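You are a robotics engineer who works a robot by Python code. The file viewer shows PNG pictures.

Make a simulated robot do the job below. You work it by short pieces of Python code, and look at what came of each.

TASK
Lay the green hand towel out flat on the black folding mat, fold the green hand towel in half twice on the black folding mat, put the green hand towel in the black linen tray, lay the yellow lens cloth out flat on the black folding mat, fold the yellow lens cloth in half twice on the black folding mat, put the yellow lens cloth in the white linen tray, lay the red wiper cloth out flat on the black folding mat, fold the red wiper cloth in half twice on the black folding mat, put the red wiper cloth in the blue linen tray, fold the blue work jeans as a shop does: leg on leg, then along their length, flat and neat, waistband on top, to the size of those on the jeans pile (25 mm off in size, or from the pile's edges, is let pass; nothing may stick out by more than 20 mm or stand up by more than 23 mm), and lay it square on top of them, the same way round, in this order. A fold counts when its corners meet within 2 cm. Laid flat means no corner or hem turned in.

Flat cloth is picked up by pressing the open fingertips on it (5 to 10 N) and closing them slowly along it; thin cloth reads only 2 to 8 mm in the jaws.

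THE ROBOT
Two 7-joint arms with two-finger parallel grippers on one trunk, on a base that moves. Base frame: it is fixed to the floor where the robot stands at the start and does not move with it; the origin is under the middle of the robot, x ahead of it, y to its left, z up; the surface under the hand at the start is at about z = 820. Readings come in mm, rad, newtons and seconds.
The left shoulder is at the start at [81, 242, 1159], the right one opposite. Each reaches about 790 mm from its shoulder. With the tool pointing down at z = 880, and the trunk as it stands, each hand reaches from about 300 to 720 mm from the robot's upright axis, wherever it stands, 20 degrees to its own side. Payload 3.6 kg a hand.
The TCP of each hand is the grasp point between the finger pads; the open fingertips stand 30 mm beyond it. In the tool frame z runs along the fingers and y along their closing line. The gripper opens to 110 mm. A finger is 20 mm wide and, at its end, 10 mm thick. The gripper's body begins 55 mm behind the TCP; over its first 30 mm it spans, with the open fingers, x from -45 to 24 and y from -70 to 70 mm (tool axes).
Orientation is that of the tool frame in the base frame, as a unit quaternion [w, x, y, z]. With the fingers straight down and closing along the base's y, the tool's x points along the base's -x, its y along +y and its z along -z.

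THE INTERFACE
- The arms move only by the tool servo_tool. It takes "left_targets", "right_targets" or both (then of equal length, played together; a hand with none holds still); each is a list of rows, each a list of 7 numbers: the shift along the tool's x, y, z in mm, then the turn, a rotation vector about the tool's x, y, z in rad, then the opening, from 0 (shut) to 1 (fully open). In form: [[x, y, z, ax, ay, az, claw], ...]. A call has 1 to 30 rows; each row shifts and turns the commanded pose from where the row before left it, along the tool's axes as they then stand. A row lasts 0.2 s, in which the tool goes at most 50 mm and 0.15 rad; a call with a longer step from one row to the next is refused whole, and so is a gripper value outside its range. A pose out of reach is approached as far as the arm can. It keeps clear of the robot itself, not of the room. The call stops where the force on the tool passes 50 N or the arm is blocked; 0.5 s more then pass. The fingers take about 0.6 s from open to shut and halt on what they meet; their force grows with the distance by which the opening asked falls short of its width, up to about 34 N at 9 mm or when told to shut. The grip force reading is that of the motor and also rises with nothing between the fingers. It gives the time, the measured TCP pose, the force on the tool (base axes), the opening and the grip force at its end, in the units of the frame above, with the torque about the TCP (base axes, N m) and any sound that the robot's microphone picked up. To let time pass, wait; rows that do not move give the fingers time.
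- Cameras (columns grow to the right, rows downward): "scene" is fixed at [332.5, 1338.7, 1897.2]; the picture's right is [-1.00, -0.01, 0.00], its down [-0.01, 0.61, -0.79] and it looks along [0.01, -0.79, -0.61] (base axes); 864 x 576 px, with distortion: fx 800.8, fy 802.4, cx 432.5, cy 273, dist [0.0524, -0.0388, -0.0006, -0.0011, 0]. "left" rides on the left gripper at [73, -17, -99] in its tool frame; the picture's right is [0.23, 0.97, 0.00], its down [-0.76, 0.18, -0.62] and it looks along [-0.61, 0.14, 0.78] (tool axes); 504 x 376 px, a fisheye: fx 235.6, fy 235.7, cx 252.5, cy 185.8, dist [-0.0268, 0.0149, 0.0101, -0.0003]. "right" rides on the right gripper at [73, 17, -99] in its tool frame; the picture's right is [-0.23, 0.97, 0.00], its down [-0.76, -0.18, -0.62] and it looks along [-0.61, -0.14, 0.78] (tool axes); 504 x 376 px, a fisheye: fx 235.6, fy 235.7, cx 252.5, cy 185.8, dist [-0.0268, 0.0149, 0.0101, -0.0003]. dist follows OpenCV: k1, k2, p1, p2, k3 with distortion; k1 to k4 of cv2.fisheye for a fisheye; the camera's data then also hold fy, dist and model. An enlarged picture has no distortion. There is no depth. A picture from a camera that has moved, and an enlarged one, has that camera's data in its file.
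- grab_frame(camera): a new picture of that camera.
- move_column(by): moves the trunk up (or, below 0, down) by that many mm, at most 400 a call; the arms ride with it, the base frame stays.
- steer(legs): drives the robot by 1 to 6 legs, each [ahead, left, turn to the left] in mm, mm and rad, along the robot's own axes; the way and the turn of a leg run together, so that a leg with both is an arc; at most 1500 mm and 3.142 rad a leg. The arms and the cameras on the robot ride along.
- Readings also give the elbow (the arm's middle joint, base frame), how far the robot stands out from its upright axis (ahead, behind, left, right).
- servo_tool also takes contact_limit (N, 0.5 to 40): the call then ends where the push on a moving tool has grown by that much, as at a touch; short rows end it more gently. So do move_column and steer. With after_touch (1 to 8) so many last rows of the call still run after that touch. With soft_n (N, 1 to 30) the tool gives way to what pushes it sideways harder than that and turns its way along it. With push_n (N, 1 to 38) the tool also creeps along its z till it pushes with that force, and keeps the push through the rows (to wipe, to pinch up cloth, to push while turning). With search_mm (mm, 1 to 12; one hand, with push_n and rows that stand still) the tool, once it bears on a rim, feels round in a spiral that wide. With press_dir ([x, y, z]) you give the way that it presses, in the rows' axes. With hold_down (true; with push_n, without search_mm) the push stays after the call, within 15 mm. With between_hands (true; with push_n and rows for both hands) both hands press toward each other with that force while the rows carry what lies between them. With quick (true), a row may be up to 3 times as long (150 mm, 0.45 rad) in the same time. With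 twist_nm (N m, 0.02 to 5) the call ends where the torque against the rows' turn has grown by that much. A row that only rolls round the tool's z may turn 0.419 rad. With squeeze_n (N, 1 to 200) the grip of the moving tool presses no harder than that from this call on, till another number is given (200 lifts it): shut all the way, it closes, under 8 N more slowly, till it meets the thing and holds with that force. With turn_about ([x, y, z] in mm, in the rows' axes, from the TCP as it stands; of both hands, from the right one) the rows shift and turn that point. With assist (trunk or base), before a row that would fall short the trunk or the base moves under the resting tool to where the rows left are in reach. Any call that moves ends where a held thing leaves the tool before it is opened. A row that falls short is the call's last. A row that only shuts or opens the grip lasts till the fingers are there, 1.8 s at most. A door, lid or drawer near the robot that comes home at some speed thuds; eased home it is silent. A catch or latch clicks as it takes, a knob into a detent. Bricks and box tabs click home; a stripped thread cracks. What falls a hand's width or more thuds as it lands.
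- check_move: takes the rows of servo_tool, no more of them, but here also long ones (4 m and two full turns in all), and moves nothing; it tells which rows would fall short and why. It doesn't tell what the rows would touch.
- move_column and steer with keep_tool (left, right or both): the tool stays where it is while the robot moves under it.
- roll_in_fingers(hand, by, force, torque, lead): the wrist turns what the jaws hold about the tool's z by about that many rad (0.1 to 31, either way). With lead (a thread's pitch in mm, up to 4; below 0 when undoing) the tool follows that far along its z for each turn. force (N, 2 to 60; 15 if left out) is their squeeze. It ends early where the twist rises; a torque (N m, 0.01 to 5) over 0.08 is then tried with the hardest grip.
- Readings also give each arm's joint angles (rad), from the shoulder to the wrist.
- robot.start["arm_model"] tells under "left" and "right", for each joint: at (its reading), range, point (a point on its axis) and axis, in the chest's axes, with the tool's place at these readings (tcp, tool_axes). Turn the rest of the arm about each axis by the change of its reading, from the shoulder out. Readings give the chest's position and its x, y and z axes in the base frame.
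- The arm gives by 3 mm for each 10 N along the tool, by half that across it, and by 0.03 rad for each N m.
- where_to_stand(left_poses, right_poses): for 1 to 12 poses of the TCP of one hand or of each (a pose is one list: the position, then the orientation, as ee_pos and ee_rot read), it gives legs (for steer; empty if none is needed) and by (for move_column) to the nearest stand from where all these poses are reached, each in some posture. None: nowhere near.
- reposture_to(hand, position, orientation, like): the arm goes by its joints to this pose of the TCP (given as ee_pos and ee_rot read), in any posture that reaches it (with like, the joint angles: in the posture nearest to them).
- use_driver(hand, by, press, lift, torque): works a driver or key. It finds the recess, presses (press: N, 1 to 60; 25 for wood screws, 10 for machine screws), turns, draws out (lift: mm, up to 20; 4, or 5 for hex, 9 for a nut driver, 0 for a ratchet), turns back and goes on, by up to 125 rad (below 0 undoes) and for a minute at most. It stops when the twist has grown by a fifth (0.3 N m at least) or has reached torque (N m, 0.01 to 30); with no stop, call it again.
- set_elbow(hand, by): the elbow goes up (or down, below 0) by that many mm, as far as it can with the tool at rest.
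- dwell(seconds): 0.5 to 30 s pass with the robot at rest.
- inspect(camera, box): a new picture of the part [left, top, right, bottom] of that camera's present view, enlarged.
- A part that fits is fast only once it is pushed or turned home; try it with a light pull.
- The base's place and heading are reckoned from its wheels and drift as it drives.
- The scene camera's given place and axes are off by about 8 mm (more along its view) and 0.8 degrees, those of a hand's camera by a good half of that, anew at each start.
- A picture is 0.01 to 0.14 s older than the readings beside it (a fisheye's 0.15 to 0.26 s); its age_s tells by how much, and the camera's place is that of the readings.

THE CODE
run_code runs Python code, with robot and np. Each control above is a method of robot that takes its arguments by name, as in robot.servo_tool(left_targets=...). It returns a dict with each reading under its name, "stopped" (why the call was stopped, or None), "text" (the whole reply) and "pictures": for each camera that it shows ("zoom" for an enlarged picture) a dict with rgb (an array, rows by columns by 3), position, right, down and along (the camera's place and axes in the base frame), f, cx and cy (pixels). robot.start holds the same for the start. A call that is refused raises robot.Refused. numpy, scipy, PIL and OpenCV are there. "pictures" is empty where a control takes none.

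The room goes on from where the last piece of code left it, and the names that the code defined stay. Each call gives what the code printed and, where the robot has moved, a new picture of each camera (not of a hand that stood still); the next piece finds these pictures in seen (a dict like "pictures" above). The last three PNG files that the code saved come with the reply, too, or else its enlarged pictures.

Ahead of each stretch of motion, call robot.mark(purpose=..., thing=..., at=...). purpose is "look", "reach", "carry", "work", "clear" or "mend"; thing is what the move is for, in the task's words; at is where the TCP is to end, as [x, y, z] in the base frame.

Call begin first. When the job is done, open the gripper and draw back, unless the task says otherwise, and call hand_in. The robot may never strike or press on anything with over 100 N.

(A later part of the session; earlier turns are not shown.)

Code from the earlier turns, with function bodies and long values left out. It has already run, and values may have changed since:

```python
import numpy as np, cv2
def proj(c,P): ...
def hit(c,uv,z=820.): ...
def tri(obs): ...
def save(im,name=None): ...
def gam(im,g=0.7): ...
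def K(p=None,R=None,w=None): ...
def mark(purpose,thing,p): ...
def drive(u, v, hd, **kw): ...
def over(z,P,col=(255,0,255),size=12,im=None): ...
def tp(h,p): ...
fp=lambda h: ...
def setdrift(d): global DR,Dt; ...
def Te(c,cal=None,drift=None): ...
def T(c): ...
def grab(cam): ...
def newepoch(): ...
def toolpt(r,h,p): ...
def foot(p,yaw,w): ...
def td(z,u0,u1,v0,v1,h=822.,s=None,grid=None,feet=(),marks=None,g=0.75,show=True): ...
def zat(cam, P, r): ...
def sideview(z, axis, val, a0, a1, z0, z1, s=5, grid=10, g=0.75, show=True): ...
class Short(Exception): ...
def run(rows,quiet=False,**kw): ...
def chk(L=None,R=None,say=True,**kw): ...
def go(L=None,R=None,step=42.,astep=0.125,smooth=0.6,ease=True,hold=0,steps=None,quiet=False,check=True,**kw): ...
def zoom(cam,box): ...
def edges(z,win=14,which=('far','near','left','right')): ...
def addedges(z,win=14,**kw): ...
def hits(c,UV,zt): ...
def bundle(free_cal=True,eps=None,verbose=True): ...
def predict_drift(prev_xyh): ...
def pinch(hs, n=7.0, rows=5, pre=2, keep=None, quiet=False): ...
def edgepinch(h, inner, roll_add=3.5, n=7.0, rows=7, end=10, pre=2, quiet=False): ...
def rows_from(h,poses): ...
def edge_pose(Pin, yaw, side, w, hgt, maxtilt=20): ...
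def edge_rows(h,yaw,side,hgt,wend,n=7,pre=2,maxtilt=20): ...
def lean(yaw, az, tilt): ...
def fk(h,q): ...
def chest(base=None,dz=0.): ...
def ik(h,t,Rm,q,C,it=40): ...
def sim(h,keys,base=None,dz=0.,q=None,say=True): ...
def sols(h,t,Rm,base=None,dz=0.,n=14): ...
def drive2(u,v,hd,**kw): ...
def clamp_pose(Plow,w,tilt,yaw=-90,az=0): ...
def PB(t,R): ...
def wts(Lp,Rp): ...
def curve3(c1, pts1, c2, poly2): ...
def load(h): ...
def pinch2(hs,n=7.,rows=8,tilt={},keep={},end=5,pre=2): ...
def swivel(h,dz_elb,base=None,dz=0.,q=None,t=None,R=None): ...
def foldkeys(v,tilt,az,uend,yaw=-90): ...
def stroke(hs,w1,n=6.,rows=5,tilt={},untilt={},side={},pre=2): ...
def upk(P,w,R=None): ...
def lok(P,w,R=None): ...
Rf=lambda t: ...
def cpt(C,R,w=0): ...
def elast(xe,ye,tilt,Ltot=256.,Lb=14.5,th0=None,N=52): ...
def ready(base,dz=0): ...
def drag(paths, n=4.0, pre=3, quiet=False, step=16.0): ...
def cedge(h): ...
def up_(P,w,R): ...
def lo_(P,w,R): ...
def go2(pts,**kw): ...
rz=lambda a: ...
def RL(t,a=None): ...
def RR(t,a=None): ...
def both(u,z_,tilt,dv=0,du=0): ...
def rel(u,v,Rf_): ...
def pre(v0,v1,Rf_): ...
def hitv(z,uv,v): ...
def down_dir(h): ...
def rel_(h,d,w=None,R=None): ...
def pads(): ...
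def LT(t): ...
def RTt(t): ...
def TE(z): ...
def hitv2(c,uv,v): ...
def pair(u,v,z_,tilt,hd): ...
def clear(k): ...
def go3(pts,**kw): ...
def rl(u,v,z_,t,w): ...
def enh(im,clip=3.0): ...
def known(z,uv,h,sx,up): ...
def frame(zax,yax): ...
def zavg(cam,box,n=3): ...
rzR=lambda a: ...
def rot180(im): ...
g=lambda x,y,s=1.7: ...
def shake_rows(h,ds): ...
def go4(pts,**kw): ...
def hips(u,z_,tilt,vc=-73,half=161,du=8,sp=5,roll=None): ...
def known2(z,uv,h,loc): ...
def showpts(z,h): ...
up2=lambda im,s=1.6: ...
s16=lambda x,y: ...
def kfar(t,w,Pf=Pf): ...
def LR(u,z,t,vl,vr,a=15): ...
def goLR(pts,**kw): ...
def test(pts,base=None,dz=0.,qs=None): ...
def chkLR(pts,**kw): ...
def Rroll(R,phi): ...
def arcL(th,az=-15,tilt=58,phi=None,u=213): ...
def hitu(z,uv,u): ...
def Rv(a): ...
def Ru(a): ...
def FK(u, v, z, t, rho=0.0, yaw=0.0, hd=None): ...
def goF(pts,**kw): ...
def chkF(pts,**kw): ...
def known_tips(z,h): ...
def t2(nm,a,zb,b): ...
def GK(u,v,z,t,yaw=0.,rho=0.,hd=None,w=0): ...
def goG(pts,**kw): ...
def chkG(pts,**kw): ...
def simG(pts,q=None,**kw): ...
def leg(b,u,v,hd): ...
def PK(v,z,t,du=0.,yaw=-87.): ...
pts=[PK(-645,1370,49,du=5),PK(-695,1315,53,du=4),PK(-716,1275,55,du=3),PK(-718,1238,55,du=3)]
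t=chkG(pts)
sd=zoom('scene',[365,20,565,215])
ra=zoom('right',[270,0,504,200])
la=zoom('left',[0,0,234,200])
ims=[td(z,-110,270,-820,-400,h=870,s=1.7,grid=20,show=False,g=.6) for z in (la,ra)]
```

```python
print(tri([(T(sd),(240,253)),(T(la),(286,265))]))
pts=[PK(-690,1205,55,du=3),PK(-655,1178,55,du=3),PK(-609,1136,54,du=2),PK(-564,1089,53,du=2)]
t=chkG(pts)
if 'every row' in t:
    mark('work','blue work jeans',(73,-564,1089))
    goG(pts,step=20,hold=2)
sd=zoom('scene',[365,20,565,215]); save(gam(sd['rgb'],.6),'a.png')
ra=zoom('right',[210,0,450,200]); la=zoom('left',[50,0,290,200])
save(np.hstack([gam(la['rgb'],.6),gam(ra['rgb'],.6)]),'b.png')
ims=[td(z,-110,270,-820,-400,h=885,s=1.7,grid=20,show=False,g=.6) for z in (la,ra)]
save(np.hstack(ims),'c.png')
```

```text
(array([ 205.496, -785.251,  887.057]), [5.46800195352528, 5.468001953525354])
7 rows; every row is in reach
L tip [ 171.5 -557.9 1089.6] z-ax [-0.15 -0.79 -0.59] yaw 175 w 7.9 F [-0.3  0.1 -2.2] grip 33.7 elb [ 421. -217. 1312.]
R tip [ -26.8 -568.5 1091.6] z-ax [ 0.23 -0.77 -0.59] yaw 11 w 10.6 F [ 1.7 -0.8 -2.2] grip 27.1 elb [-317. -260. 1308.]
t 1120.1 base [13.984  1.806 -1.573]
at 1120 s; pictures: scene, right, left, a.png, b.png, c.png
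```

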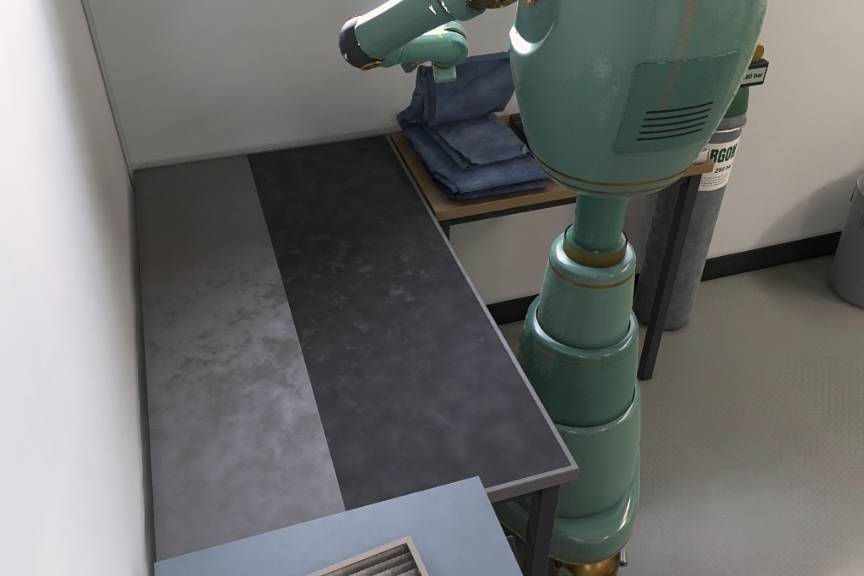

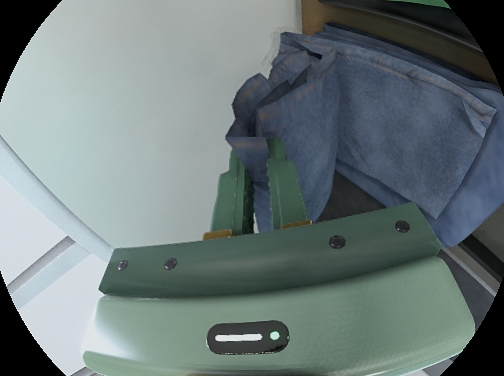

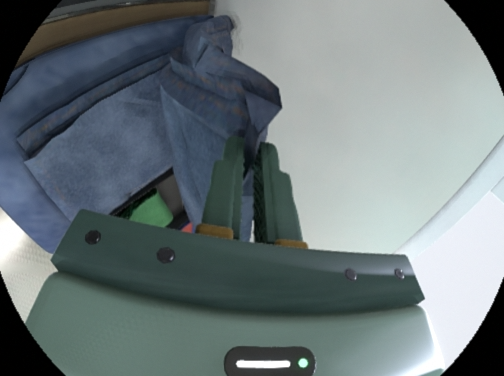

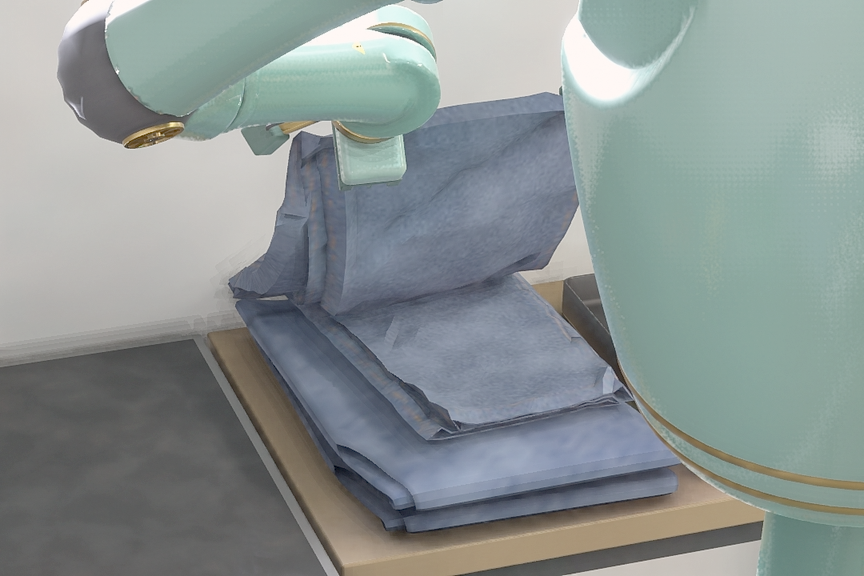

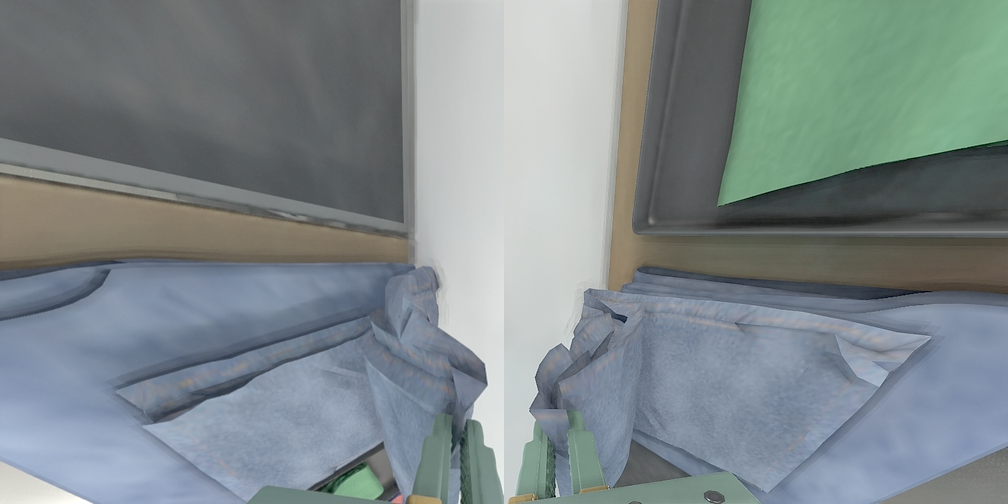

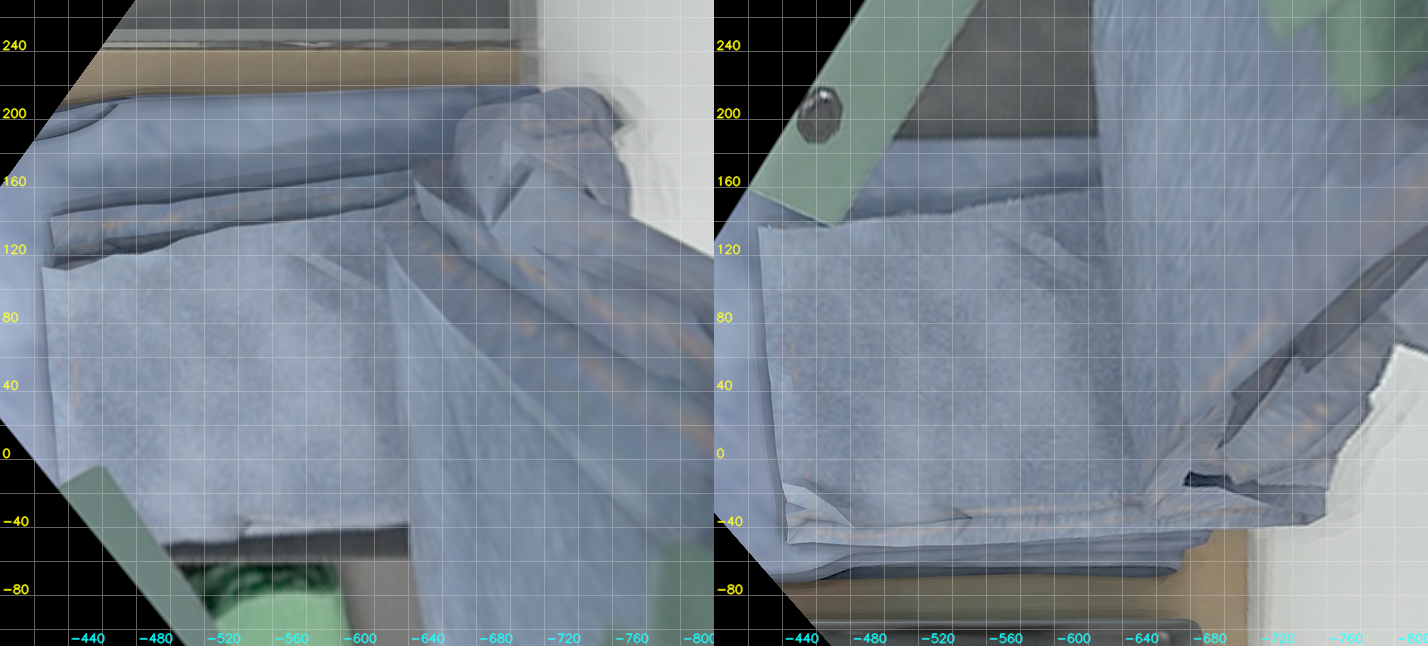

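```python
lb=zoom('left',[170,0,270,100]); rb=zoom('right',[245,15,345,115])
save(np.hstack([gam(lb['rgb'],.55),gam(rb['rgb'],.55)]),'a.png')
se=zoom('scene',[385,85,455,145]); save(gam(se['rgb'],.55),'b.png')
save(sideview(lb,'u',205,-800,-620,830,990,s=4.5,show=False,g=.55),'c.png')
```

```text
at 1120 s; pictures: a.png, b.png, c.png
```

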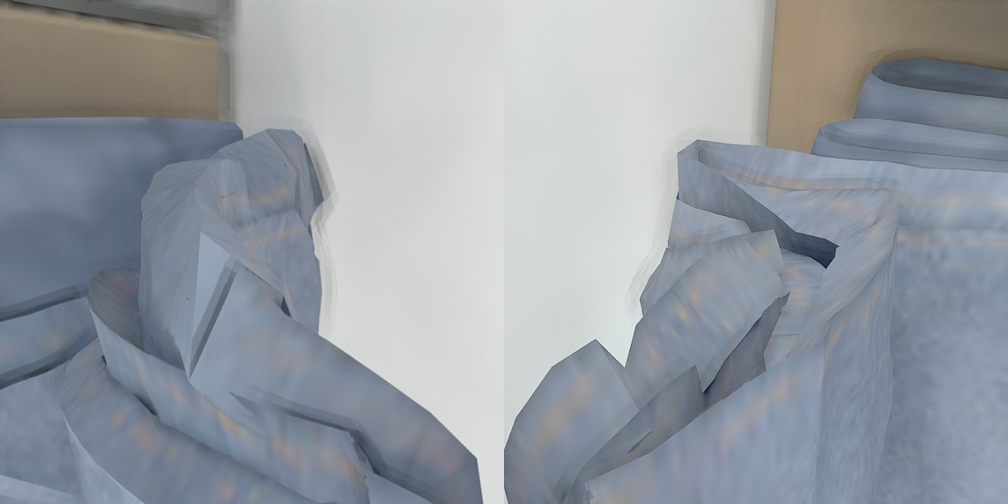

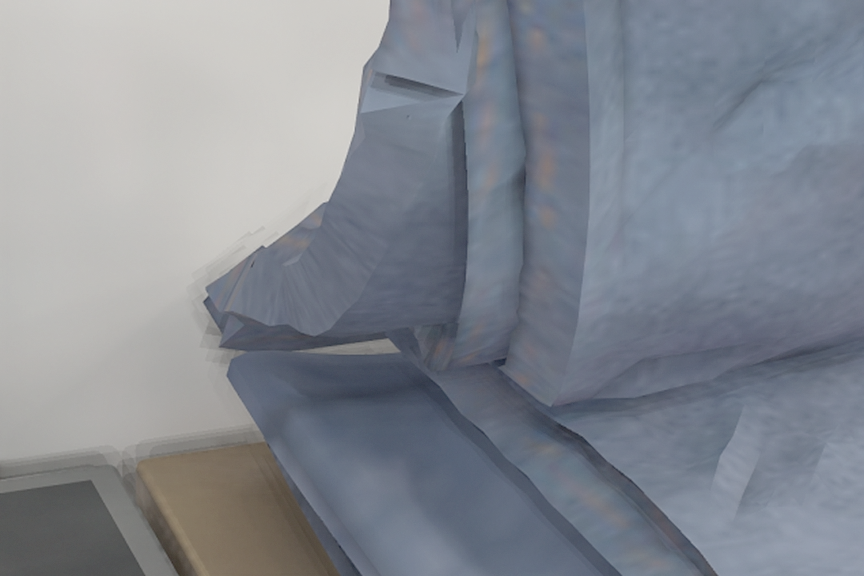

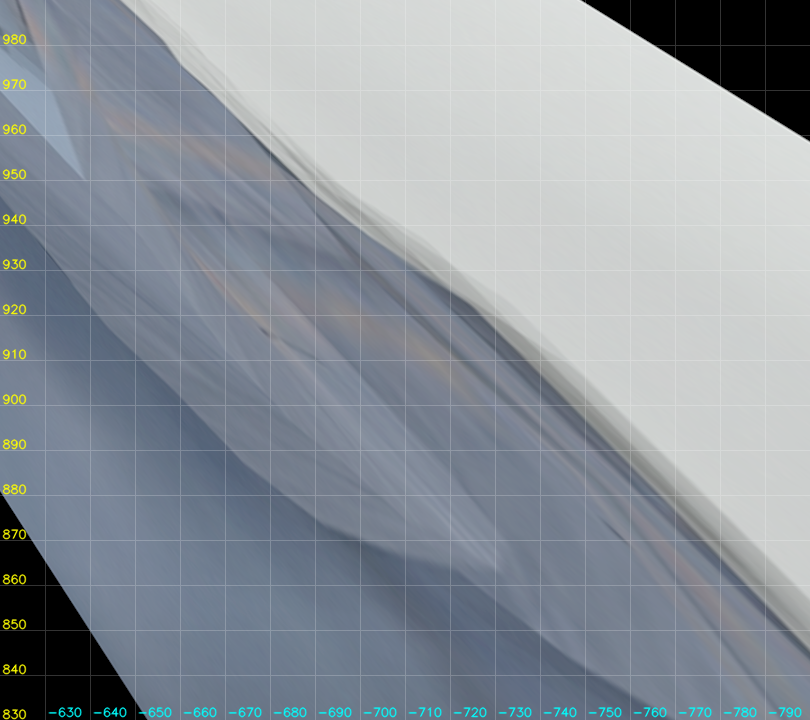

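```python
pts=[PK(-518,1041,54,du=2),PK(-474,991,56,du=2),PK(-435,945,59,du=2),PK(-410,918,62,du=2)]
t=chkG(pts); chkG(pts+[PK(-385,895,65,du=2)])
if 'every row' in t:
    mark('work','blue work jeans',(64,-385,895))
    goG(pts,step=20,hold=2)
sd=zoom('scene',[375,75,565,215]); save(gam(sd['rgb'],.6),'a.png')
ra=zoom('right',[150,0,400,200]); la=zoom('left',[110,0,360,200])
save(np.hstack([gam(la['rgb'],.6),gam(ra['rgb'],.6)]),'b.png')
ims=[td(z,-110,270,-820,-340,h=890,s=1.5,grid=20,show=False,g=.6) for z in (sd,la,ra)]
save(np.hstack(ims),'c.png')
```

```text
7 rows; every row is in reach
8 rows; every row is in reach
L tip [ 165.9 -404.   916. ] z-ax [-0.14 -0.87 -0.47] yaw 172 w 8.0 F [-2. -1.  0.] grip 34.3 elb [ 384. -109. 1221.]
R tip [ -33.6 -413.8  916.7] z-ax [ 0.24 -0.85 -0.47] yaw 15 w 10.5 F [ 2.7 -1.4 -1.4] grip 27.1 elb [-292. -145. 1211.]
t 1123.5 base [13.984  1.806 -1.573]
at 1124 s; pictures: scene, right, left, a.png, b.png
```

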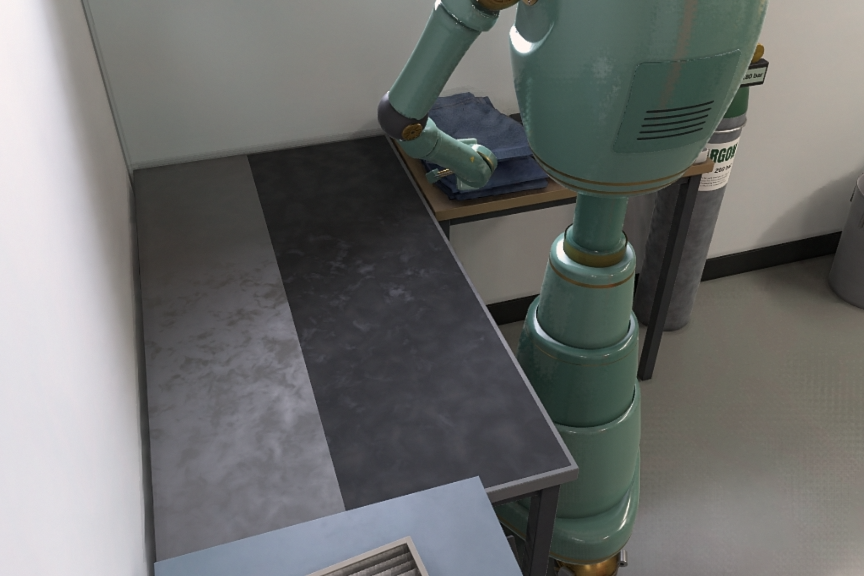

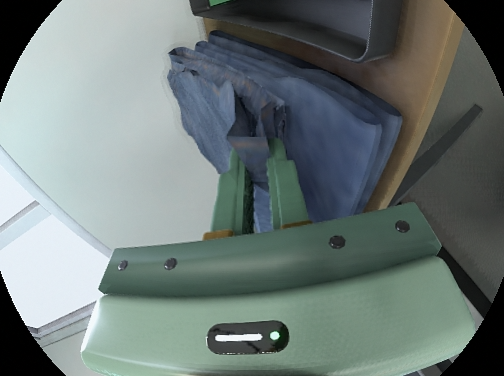

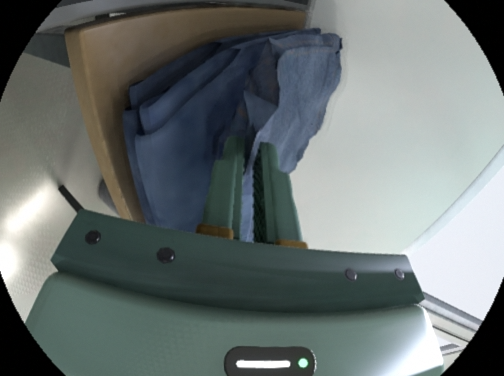

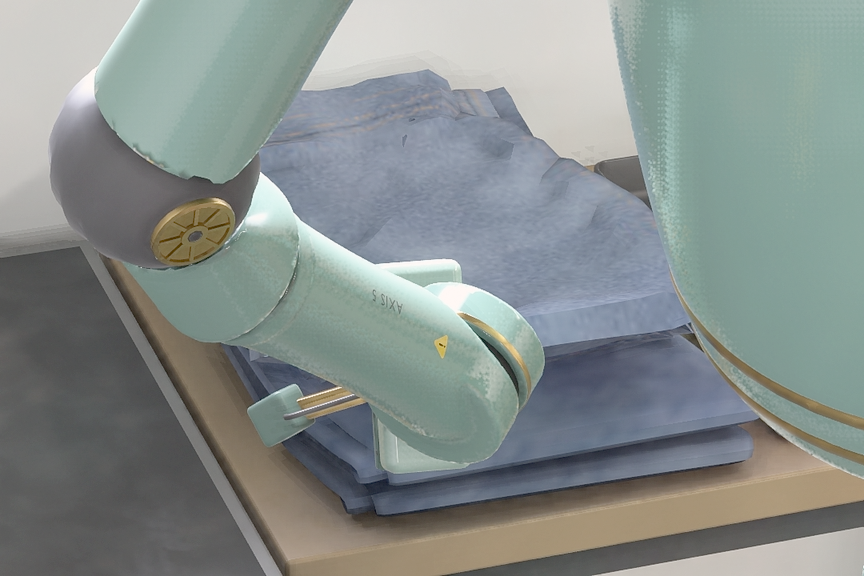

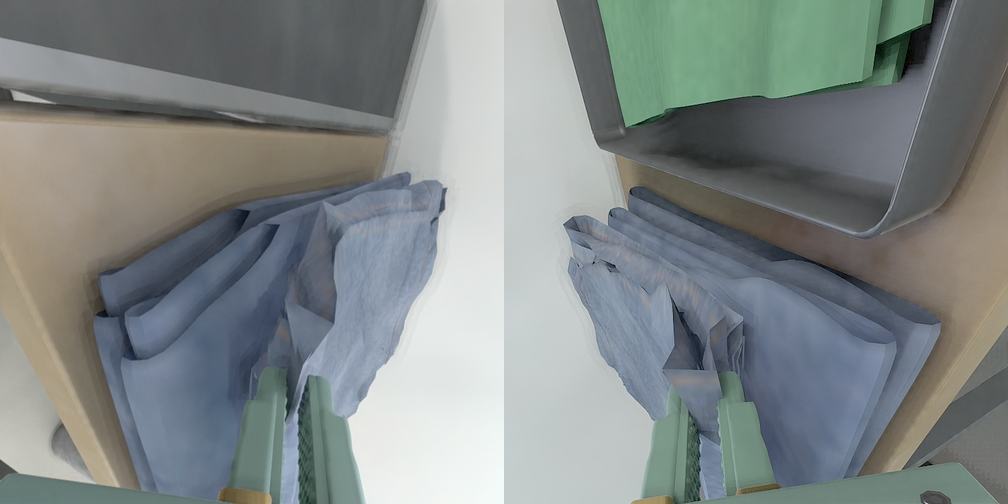

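```python
rb=zoom('right',[155,20,305,170]); lb=zoom('left',[215,10,365,160]); se=zoom('scene',[410,80,540,170])
save(np.hstack([gam(lb['rgb'],.6),gam(rb['rgb'],.6)]),'a.png')
save(gam(se['rgb'],.6),'b.png')
save(sideview(rb,'u',-45,-800,-360,820,960,s=3,grid=20,show=False,g=.6),'c.png')
print(T(rb)['position'],T(lb)['position'])
```

```text
[-143.584 -317.671  969.232] [ 254.429 -299.134  962.492]
at 1124 s; pictures: a.png, b.png, c.png
```

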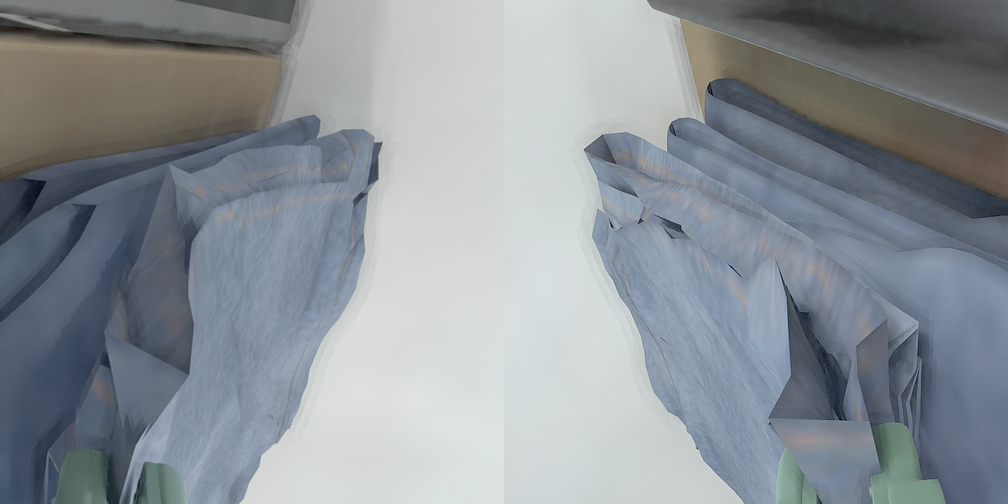

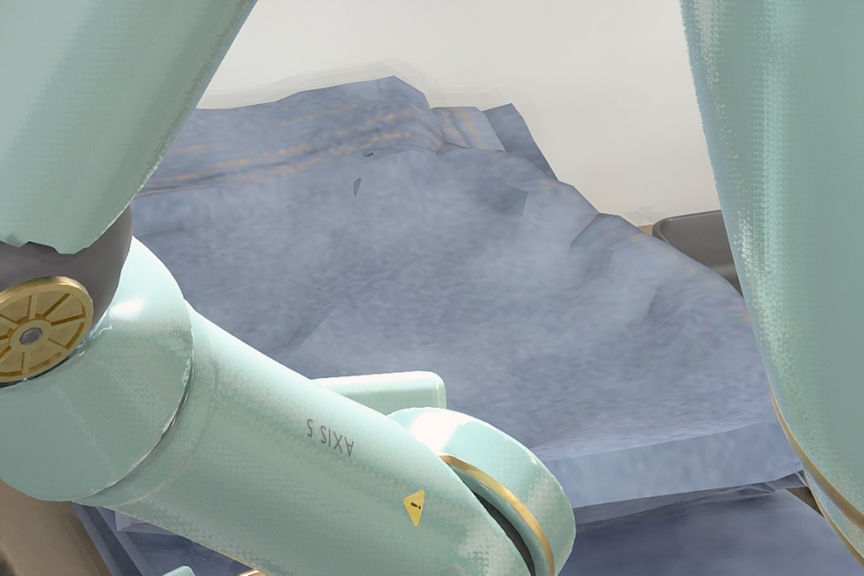

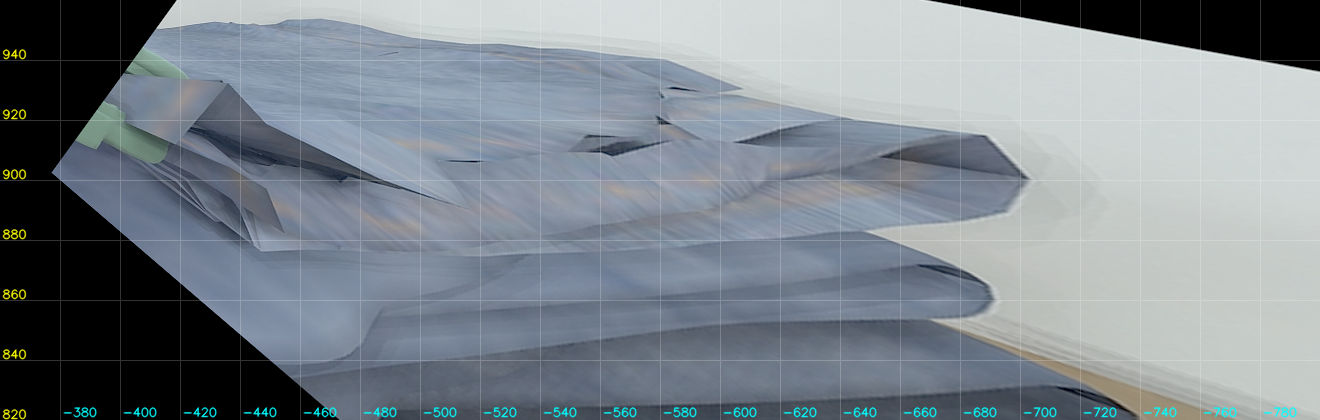

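```python
for n,ob in {'bend R top':[(se,(512,103)),(rb,(81,150))],'bend R top b':[(se,(512,103)),(rb,(96,135))],'bend inner':[(se,(474,106)),(rb,(97,182))],'hip':[(se,(393,76)),(rb,(88,237))],'hip b':[(se,(428,97)),(rb,(94,209))]}.items():
    P,e=tri([(T(z),uv) for z,uv in ob]); print(n,P.round(0),np.round(e,1))
for zz in (866,872,878): print('hem corner',hit(T(rb),(414,320),zz).round(0))
for uu in (-40,-30): print(uu,[hitu(rb,p,uu).round(0).tolist() for p in ((81,150),(96,135),(120,132),(168,122))])
for uu in (200,210,220): print(uu,[hitu(lb,p,uu).round(0).tolist() for p in ((382,143),(368,130),(345,130),(318,116),(172,165),(92,205))])
a=td(se,-110,270,-820,-340,h=900,s=1.6,grid=20,show=False,g=.6); save(a,'a.png')
```

```text
bend R top [ -33. -730.  908.] [0.2 0.2]
bend R top b [ -37. -742.  898.] [3.9 3.9]
bend inner [ -16. -732.  907.] [1.5 1.5]
hip [  16. -744.  922.] [0.4 0.4]
hip b [   1. -740.  912.] [0.6 0.6]
hem corner [ -35. -461.  866.]
hem corner [ -41. -453.  872.]
hem corner [ -47. -445.  878.]
-40 [[-40.0, -705.0, 912.0], [-40.0, -722.0, 898.0], [-40.0, -715.0, 886.0], [-40.0, -707.0, 860.0]]
-30 [[-30.0, -742.0, 906.0], [-30.0, -761.0, 891.0], [-30.0, -753.0, 878.0], [-30.0, -744.0, 849.0]]
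200 [[200.0, -861.0, 886.0], [200.0, -919.0, 863.0], [200.0, -876.0, 852.0], [200.0, -920.0, 817.0], [200.0, -580.0, 838.0], [200.0, -488.0, 852.0]]
210 [[210.0, -757.0, 900.0], [210.0, -805.0, 881.0], [210.0, -770.0, 872.0], [210.0, -806.0, 843.0], [210.0, -528.0, 861.0], [210.0, -453.0, 872.0]]
220 [[220.0, -654.0, 914.0], [220.0, -691.0, 899.0], [220.0, -664.0, 893.0], [220.0, -692.0, 870.0], [220.0, -477.0, 884.0], [220.0, -418.0, 892.0]]
at 1124 s; pictures: a.png
```

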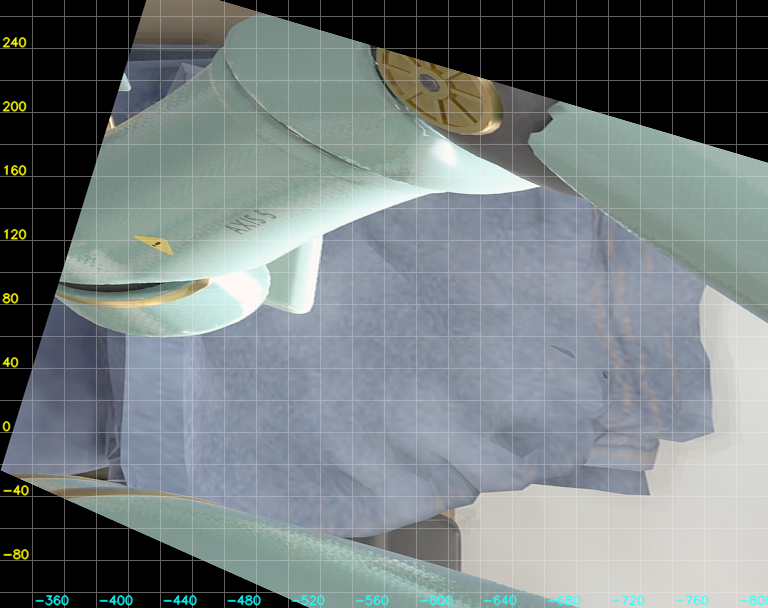

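```python
pts=[PK(-396,904,64,du=2),PK(-386,889,66,du=2)]
t=chkG(pts)
if 'every row' in t: goG(pts,step=10,hold=2)
rb=zoom('right',[155,20,345,210]); lb=zoom('left',[165,10,365,210]); se=zoom('scene',[400,80,560,200])
save(np.hstack([gam(lb['rgb'],.6),gam(rb['rgb'],.6)]),'a.png')
save(gam(se['rgb'],.6),'b.png')
save(sideview(rb,'u',-45,-760,-340,820,960,s=3,grid=20,show=False,g=.6),'c.png')
```

```text
1 rows; every row is in reach
L tip [ 162.4 -382.2  890.2] z-ax [-0.14 -0.9  -0.41] yaw 171 w 8.0 F [-1.7 -1.1  0.7] grip 34.2 elb [ 355.  -95. 1202.]
R tip [ -35.7 -392.2  889.1] z-ax [ 0.23 -0.88 -0.41] yaw 15 w 10.5 F [ 1.4 -2.7  1.3] grip 27.1 elb [-261. -125. 1202.]
t 1125.0 base [13.984  1.806 -1.573]
at 1125 s; pictures: scene, right, left, a.png, b.png, c.png
```

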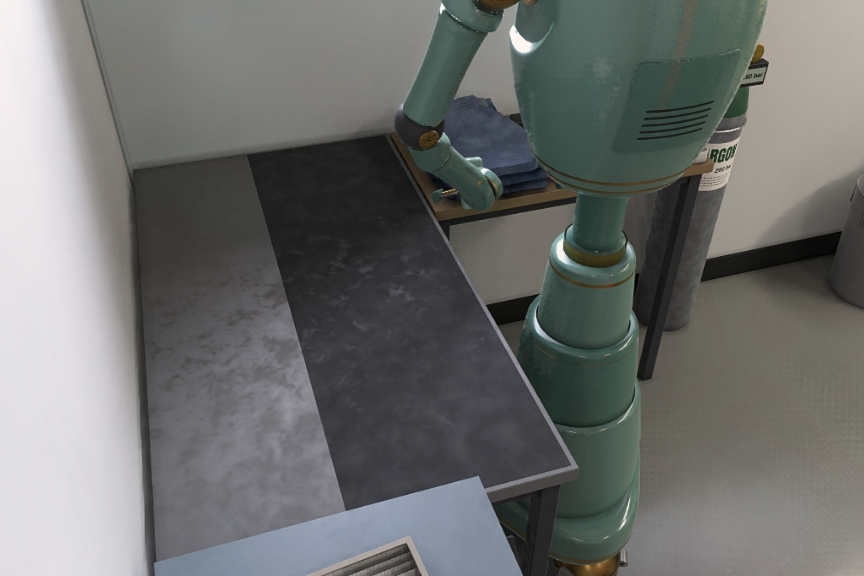

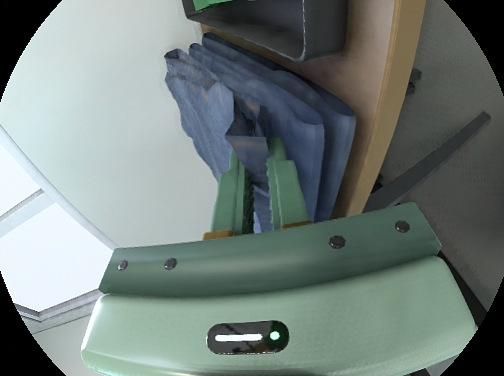

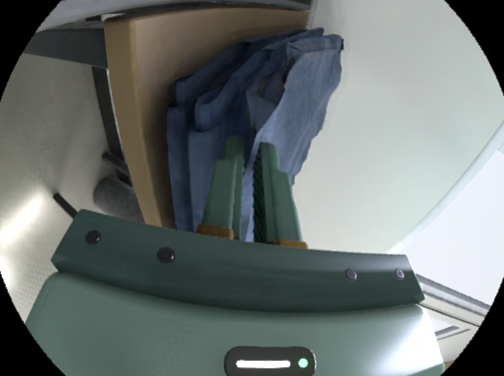

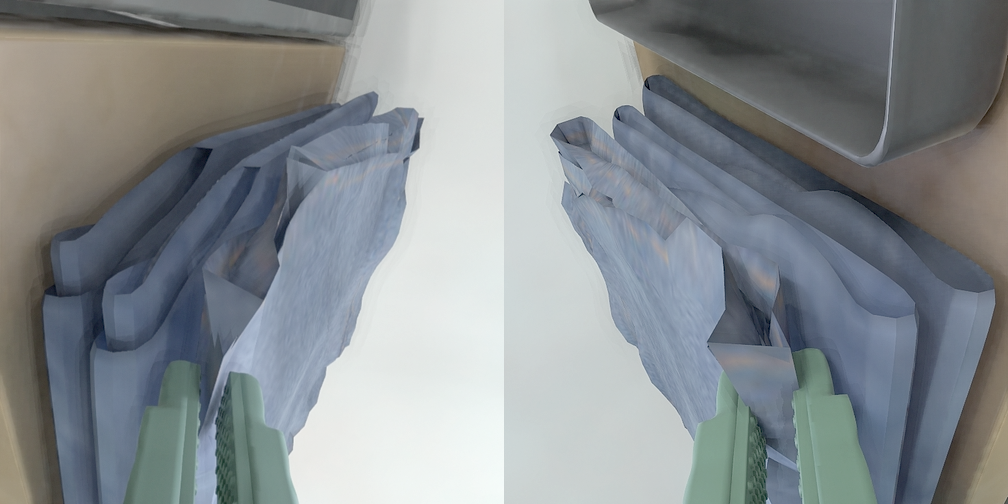

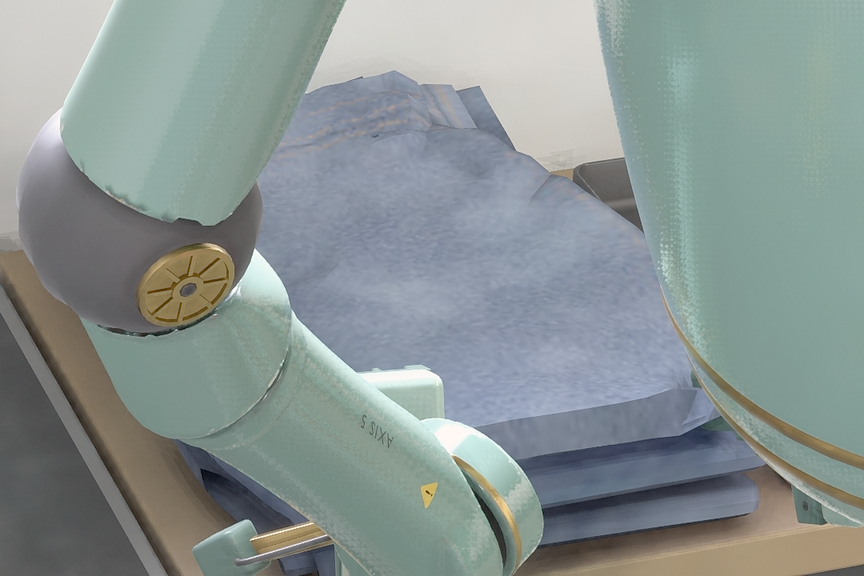

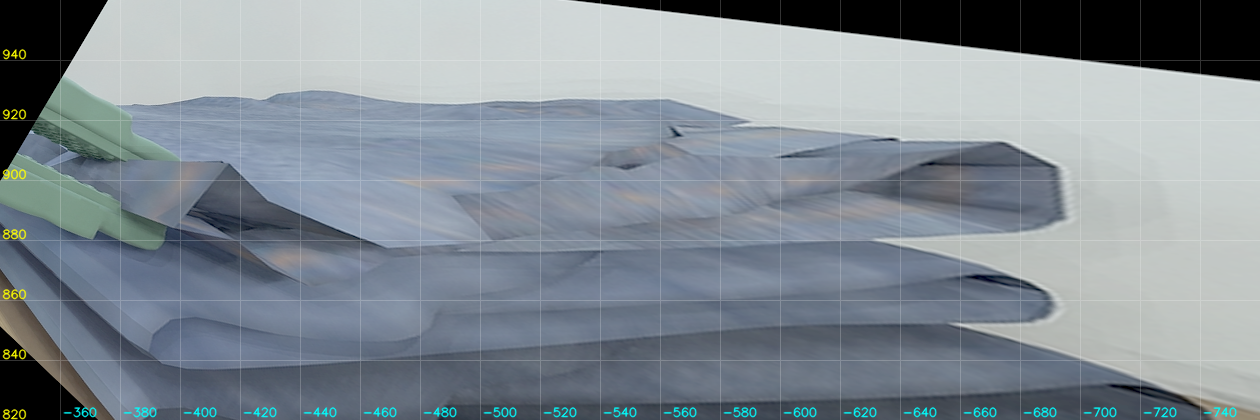

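```python
for n,ob in {'bend R top':[(se,(480,86)),(rb,(47,133))],'bend R top b':[(se,(480,86)),(rb,(55,122))],'hip':[(se,(392,70)),(rb,(57,203))],'hip b':[(se,(416,82)),(rb,(60,185))]}.items():
    P,e=tri([(T(z),uv) for z,uv in ob]); print(n,P.round(0),np.round(e,1))
a=td(se,-110,270,-820,-320,h=895,s=1.6,grid=20,show=False,g=.6); save(a,'a.png')
r2=zoom('right',[200,90,320,240]); l2=zoom('left',[190,80,310,230]); save(np.hstack([gam(l2['rgb'],.55),gam(r2['rgb'],.55)]),'b.png')
```

```text
bend R top [ -35. -716.  909.] [0.1 0.1]
bend R top b [ -39. -727.  902.] [2.1 2.1]
hip [  15. -726.  922.] [0.5 0.5]
hip b [   1. -722.  914.] [0.3 0.3]
at 1125 s; pictures: a.png, b.png
```

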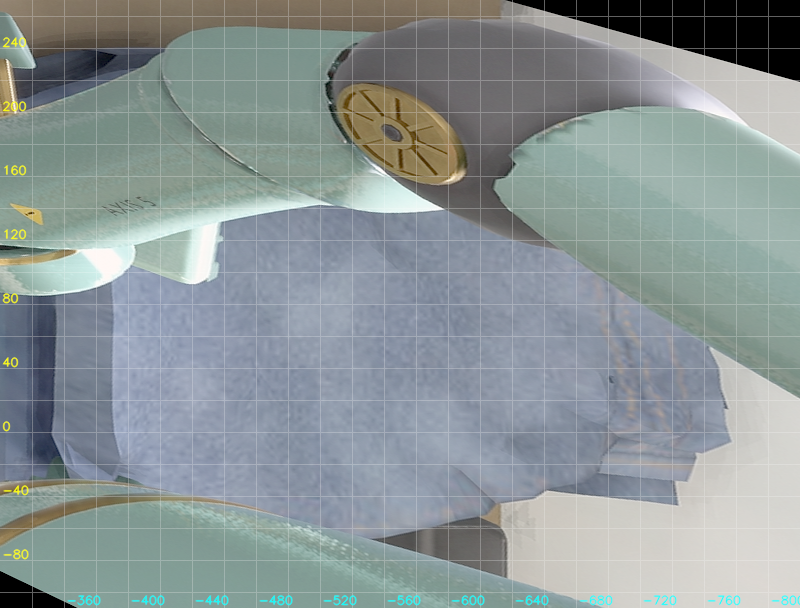

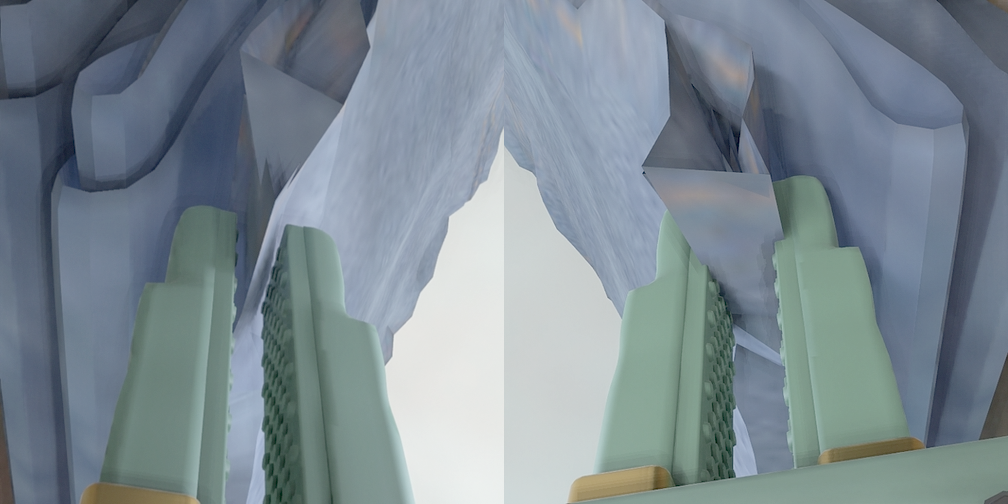

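```python
def GKw(p,w): return GK(*p,w=w)
ks=[GKw(PK(-385,890,66,du=2),20),GKw(PK(-362,890,66,du=2),26),GKw(PK(-348,900,60,du=2),30),GKw(PK(-352,950,45,du=2),30),GKw(PK(-420,1010,30,du=2),20)]
t=chk(L=[k[0] for k in ks],R=[k[1] for k in ks])
if 'every row' in t:
    mark('clear','blue work jeans',(66,-420,1010))
    go(L=[k[0] for k in ks],R=[k[1] for k in ks],steps=[6,10,14,28,35],smooth=0.3,hold=1)
la=zoom('left',[60,0,400,260]); ra=zoom('right',[110,0,450,260]); se=zoom('scene',[385,80,565,210])
save(np.hstack([gam(la['rgb'],.6),gam(ra['rgb'],.6)]),'a.png')
save(gam(se['rgb'],.6),'b.png')
ims=[td(z,-110,270,-790,-330,h=895,s=1.6,grid=20,show=False,g=.6) for z in (la,ra)]
save(np.hstack(ims),'c.png')
```

```text
8 rows; every row is in reach
L tip [ 165.8 -413.5 1010.5] z-ax [-0.16 -0.49 -0.85] yaw 177 w 20.4 F [0.  0.3 0. ] grip 0.1 elb [ 444. -169. 1289.]
R tip [ -34.2 -426.7 1009.3] z-ax [ 0.21 -0.47 -0.85] yaw 9 w 19.5 F [-0.6 -0.1  0. ] grip 0.1 elb [-340. -213. 1272.]
t 1128.6 base [13.984  1.806 -1.573]
at 1129 s; pictures: scene, right, left, a.png, b.png, c.png
```

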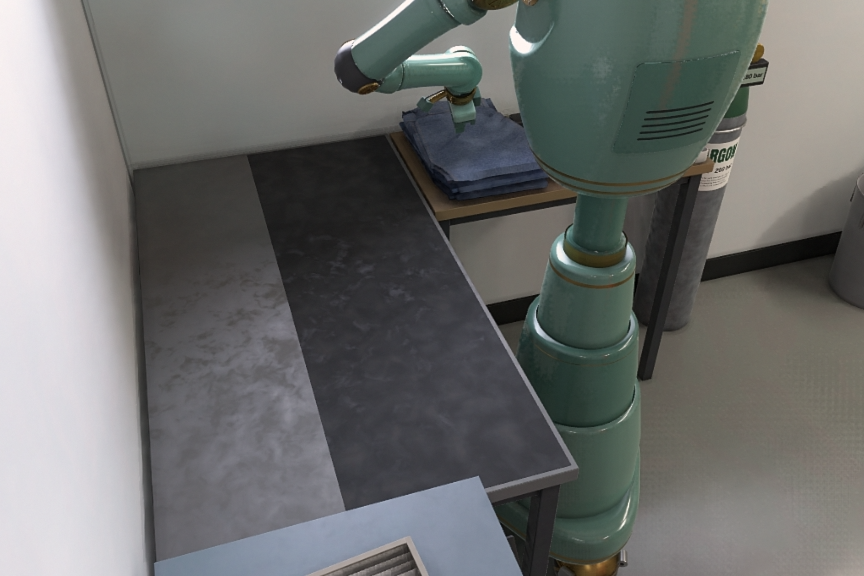

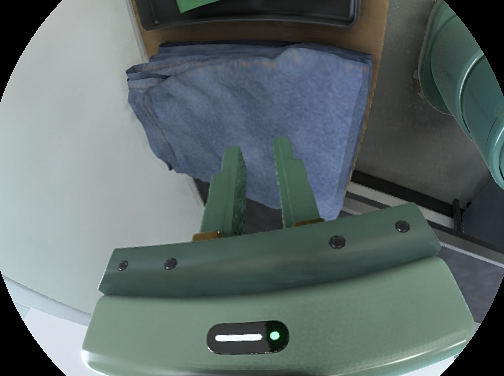

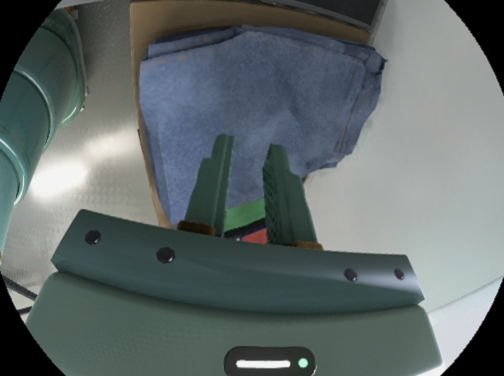

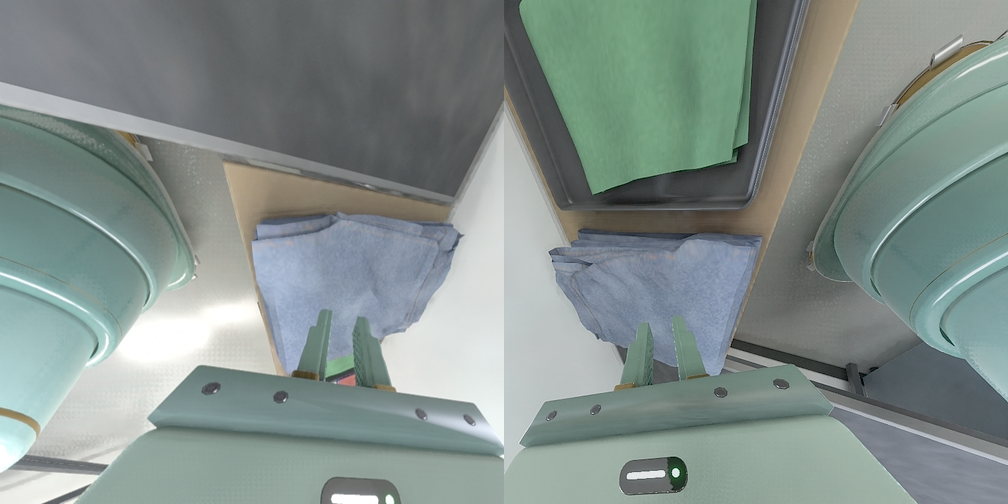

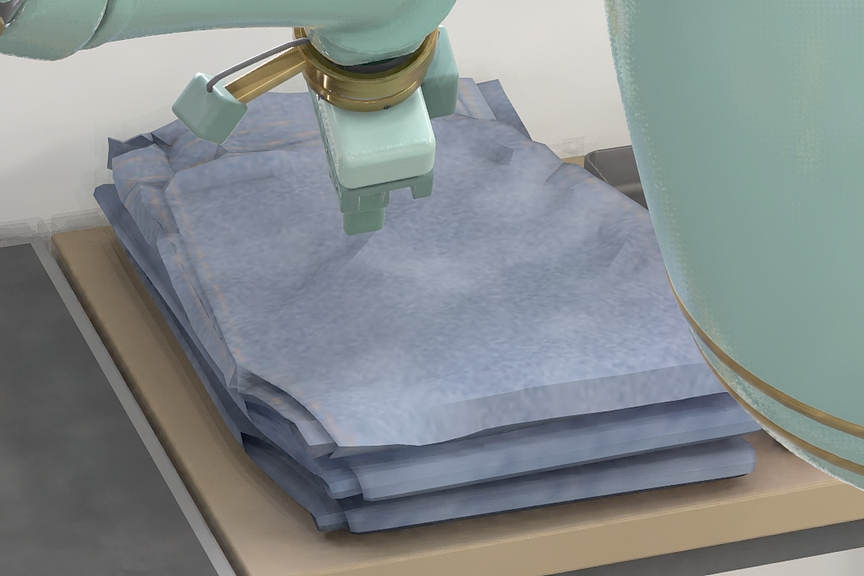

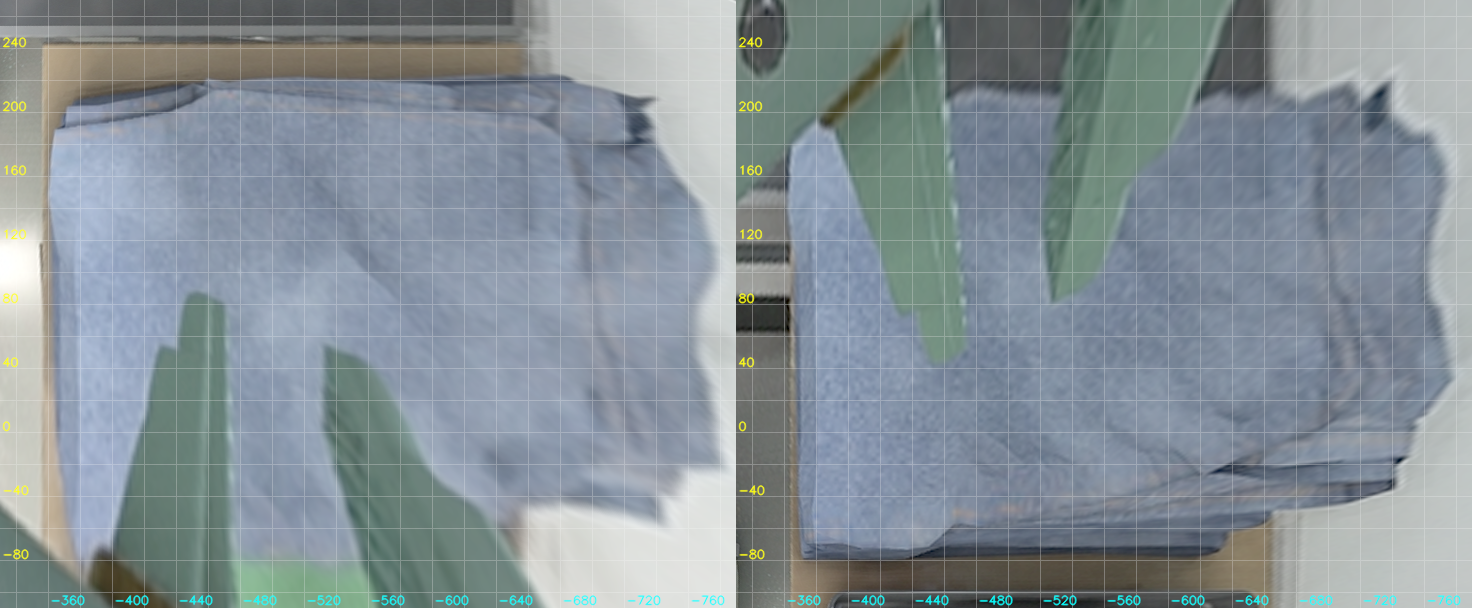

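```python
from scipy.ndimage import gaussian_filter
def tiles(cam,boxes): return [zoom(cam,b) for b in boxes]
LZ=tiles('left',[[130,10,280,160],[250,10,400,180]]); RZ=tiles('right',[[115,35,265,200],[230,30,385,200]])
def warp(zs,U,V,Z):
    out=np.zeros(U.shape,np.float32); wt=np.zeros(U.shape,np.float32)
    for z in zs:
        uv=proj(T(z),np.stack([U,V,Z+0*U],-1)).astype(np.float32); g=z['rgb'].astype(np.float32); H,W=g.shape[:2]
        green=(g[...,1]>g[...,2]+4)
        gg=np.log(cv2.GaussianBlur(g.mean(2),(0,0),1.0)+5)
        ok=(uv[...,0]>2)&(uv[...,0]<W-3)&(uv[...,1]>2)&(uv[...,1]<H-3)&(wt==0)
        im=cv2.remap(gg,uv[...,0],uv[...,1],cv2.INTER_LINEAR)
        out[ok]=im[ok]; wt[ok]=1
    return out,wt
def sweep(A,B,u0=-90,u1=240,v0=-780,v1=-345,zs=np.arange(856,940,1.5),res=1.0,win=9):
    U,V=np.meshgrid(np.arange(u1,u0,-res),np.arange(v1,v0,-res),indexing='ij'); S=[]
    for Z in zs:
        a,wa=warp(A,U,V,Z); b,wb=warp(B,U,V,Z)
        def hp(x): 
            x=gaussian_filter(x,1.2)-gaussian_filter(x,6); return x/np.sqrt(gaussian_filter(x*x,5)+1e-5)
        a=hp(a); b=hp(b); w=wa*wb
        S.append(gaussian_filter(a*b*w,win)/np.sqrt(gaussian_filter(a*a,win)*gaussian_filter(b*b,win)+1e-9))
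    S=np.array(S); return U,V,zs[S.argmax(0)],S.max(0)
def showH(U,V,H,C,thr=0.3,lo=875,hi=930,s=2.4):
    im=cv2.applyColorMap(np.clip((H-lo)/(hi-lo)*255,0,255).astype(np.uint8),cv2.COLORMAP_TURBO)[...,::-1].copy(); im[C<thr]=40
    im=cv2.resize(im,None,fx=s,fy=s,interpolation=cv2.INTER_NEAREST)
    for i in range(10,U.shape[0],20):
        cv2.putText(im,str(int(U[i,0])),(0,int(i*s)+4),0,.4,(255,255,255),1,cv2.LINE_AA)
        for j in range(15,U.shape[1],20):
            if C[i,j]>thr: cv2.putText(im,str(int(H[i,j]-866)),(int(j*s)-8,int(i*s)+4),0,.42,(0,0,0),1,cv2.LINE_AA)
    for j in range(15,U.shape[1],20): cv2.putText(im,str(int(V[0,j])),(int(j*s)-18,im.shape[0]-4),0,.38,(255,255,255),1,cv2.LINE_AA)
    return im
HM=sweep(LZ,RZ); save(showH(*HM),'a.png')
save(np.hstack([gam(LZ[1]['rgb'],.6),gam(RZ[0]['rgb'],.6)]),'b.png')
save(np.hstack([gam(LZ[0]['rgb'],.6),gam(RZ[1]['rgb'],.6)]),'c.png')
```

```text
at 1129 s; pictures: a.png, b.png, c.png
```

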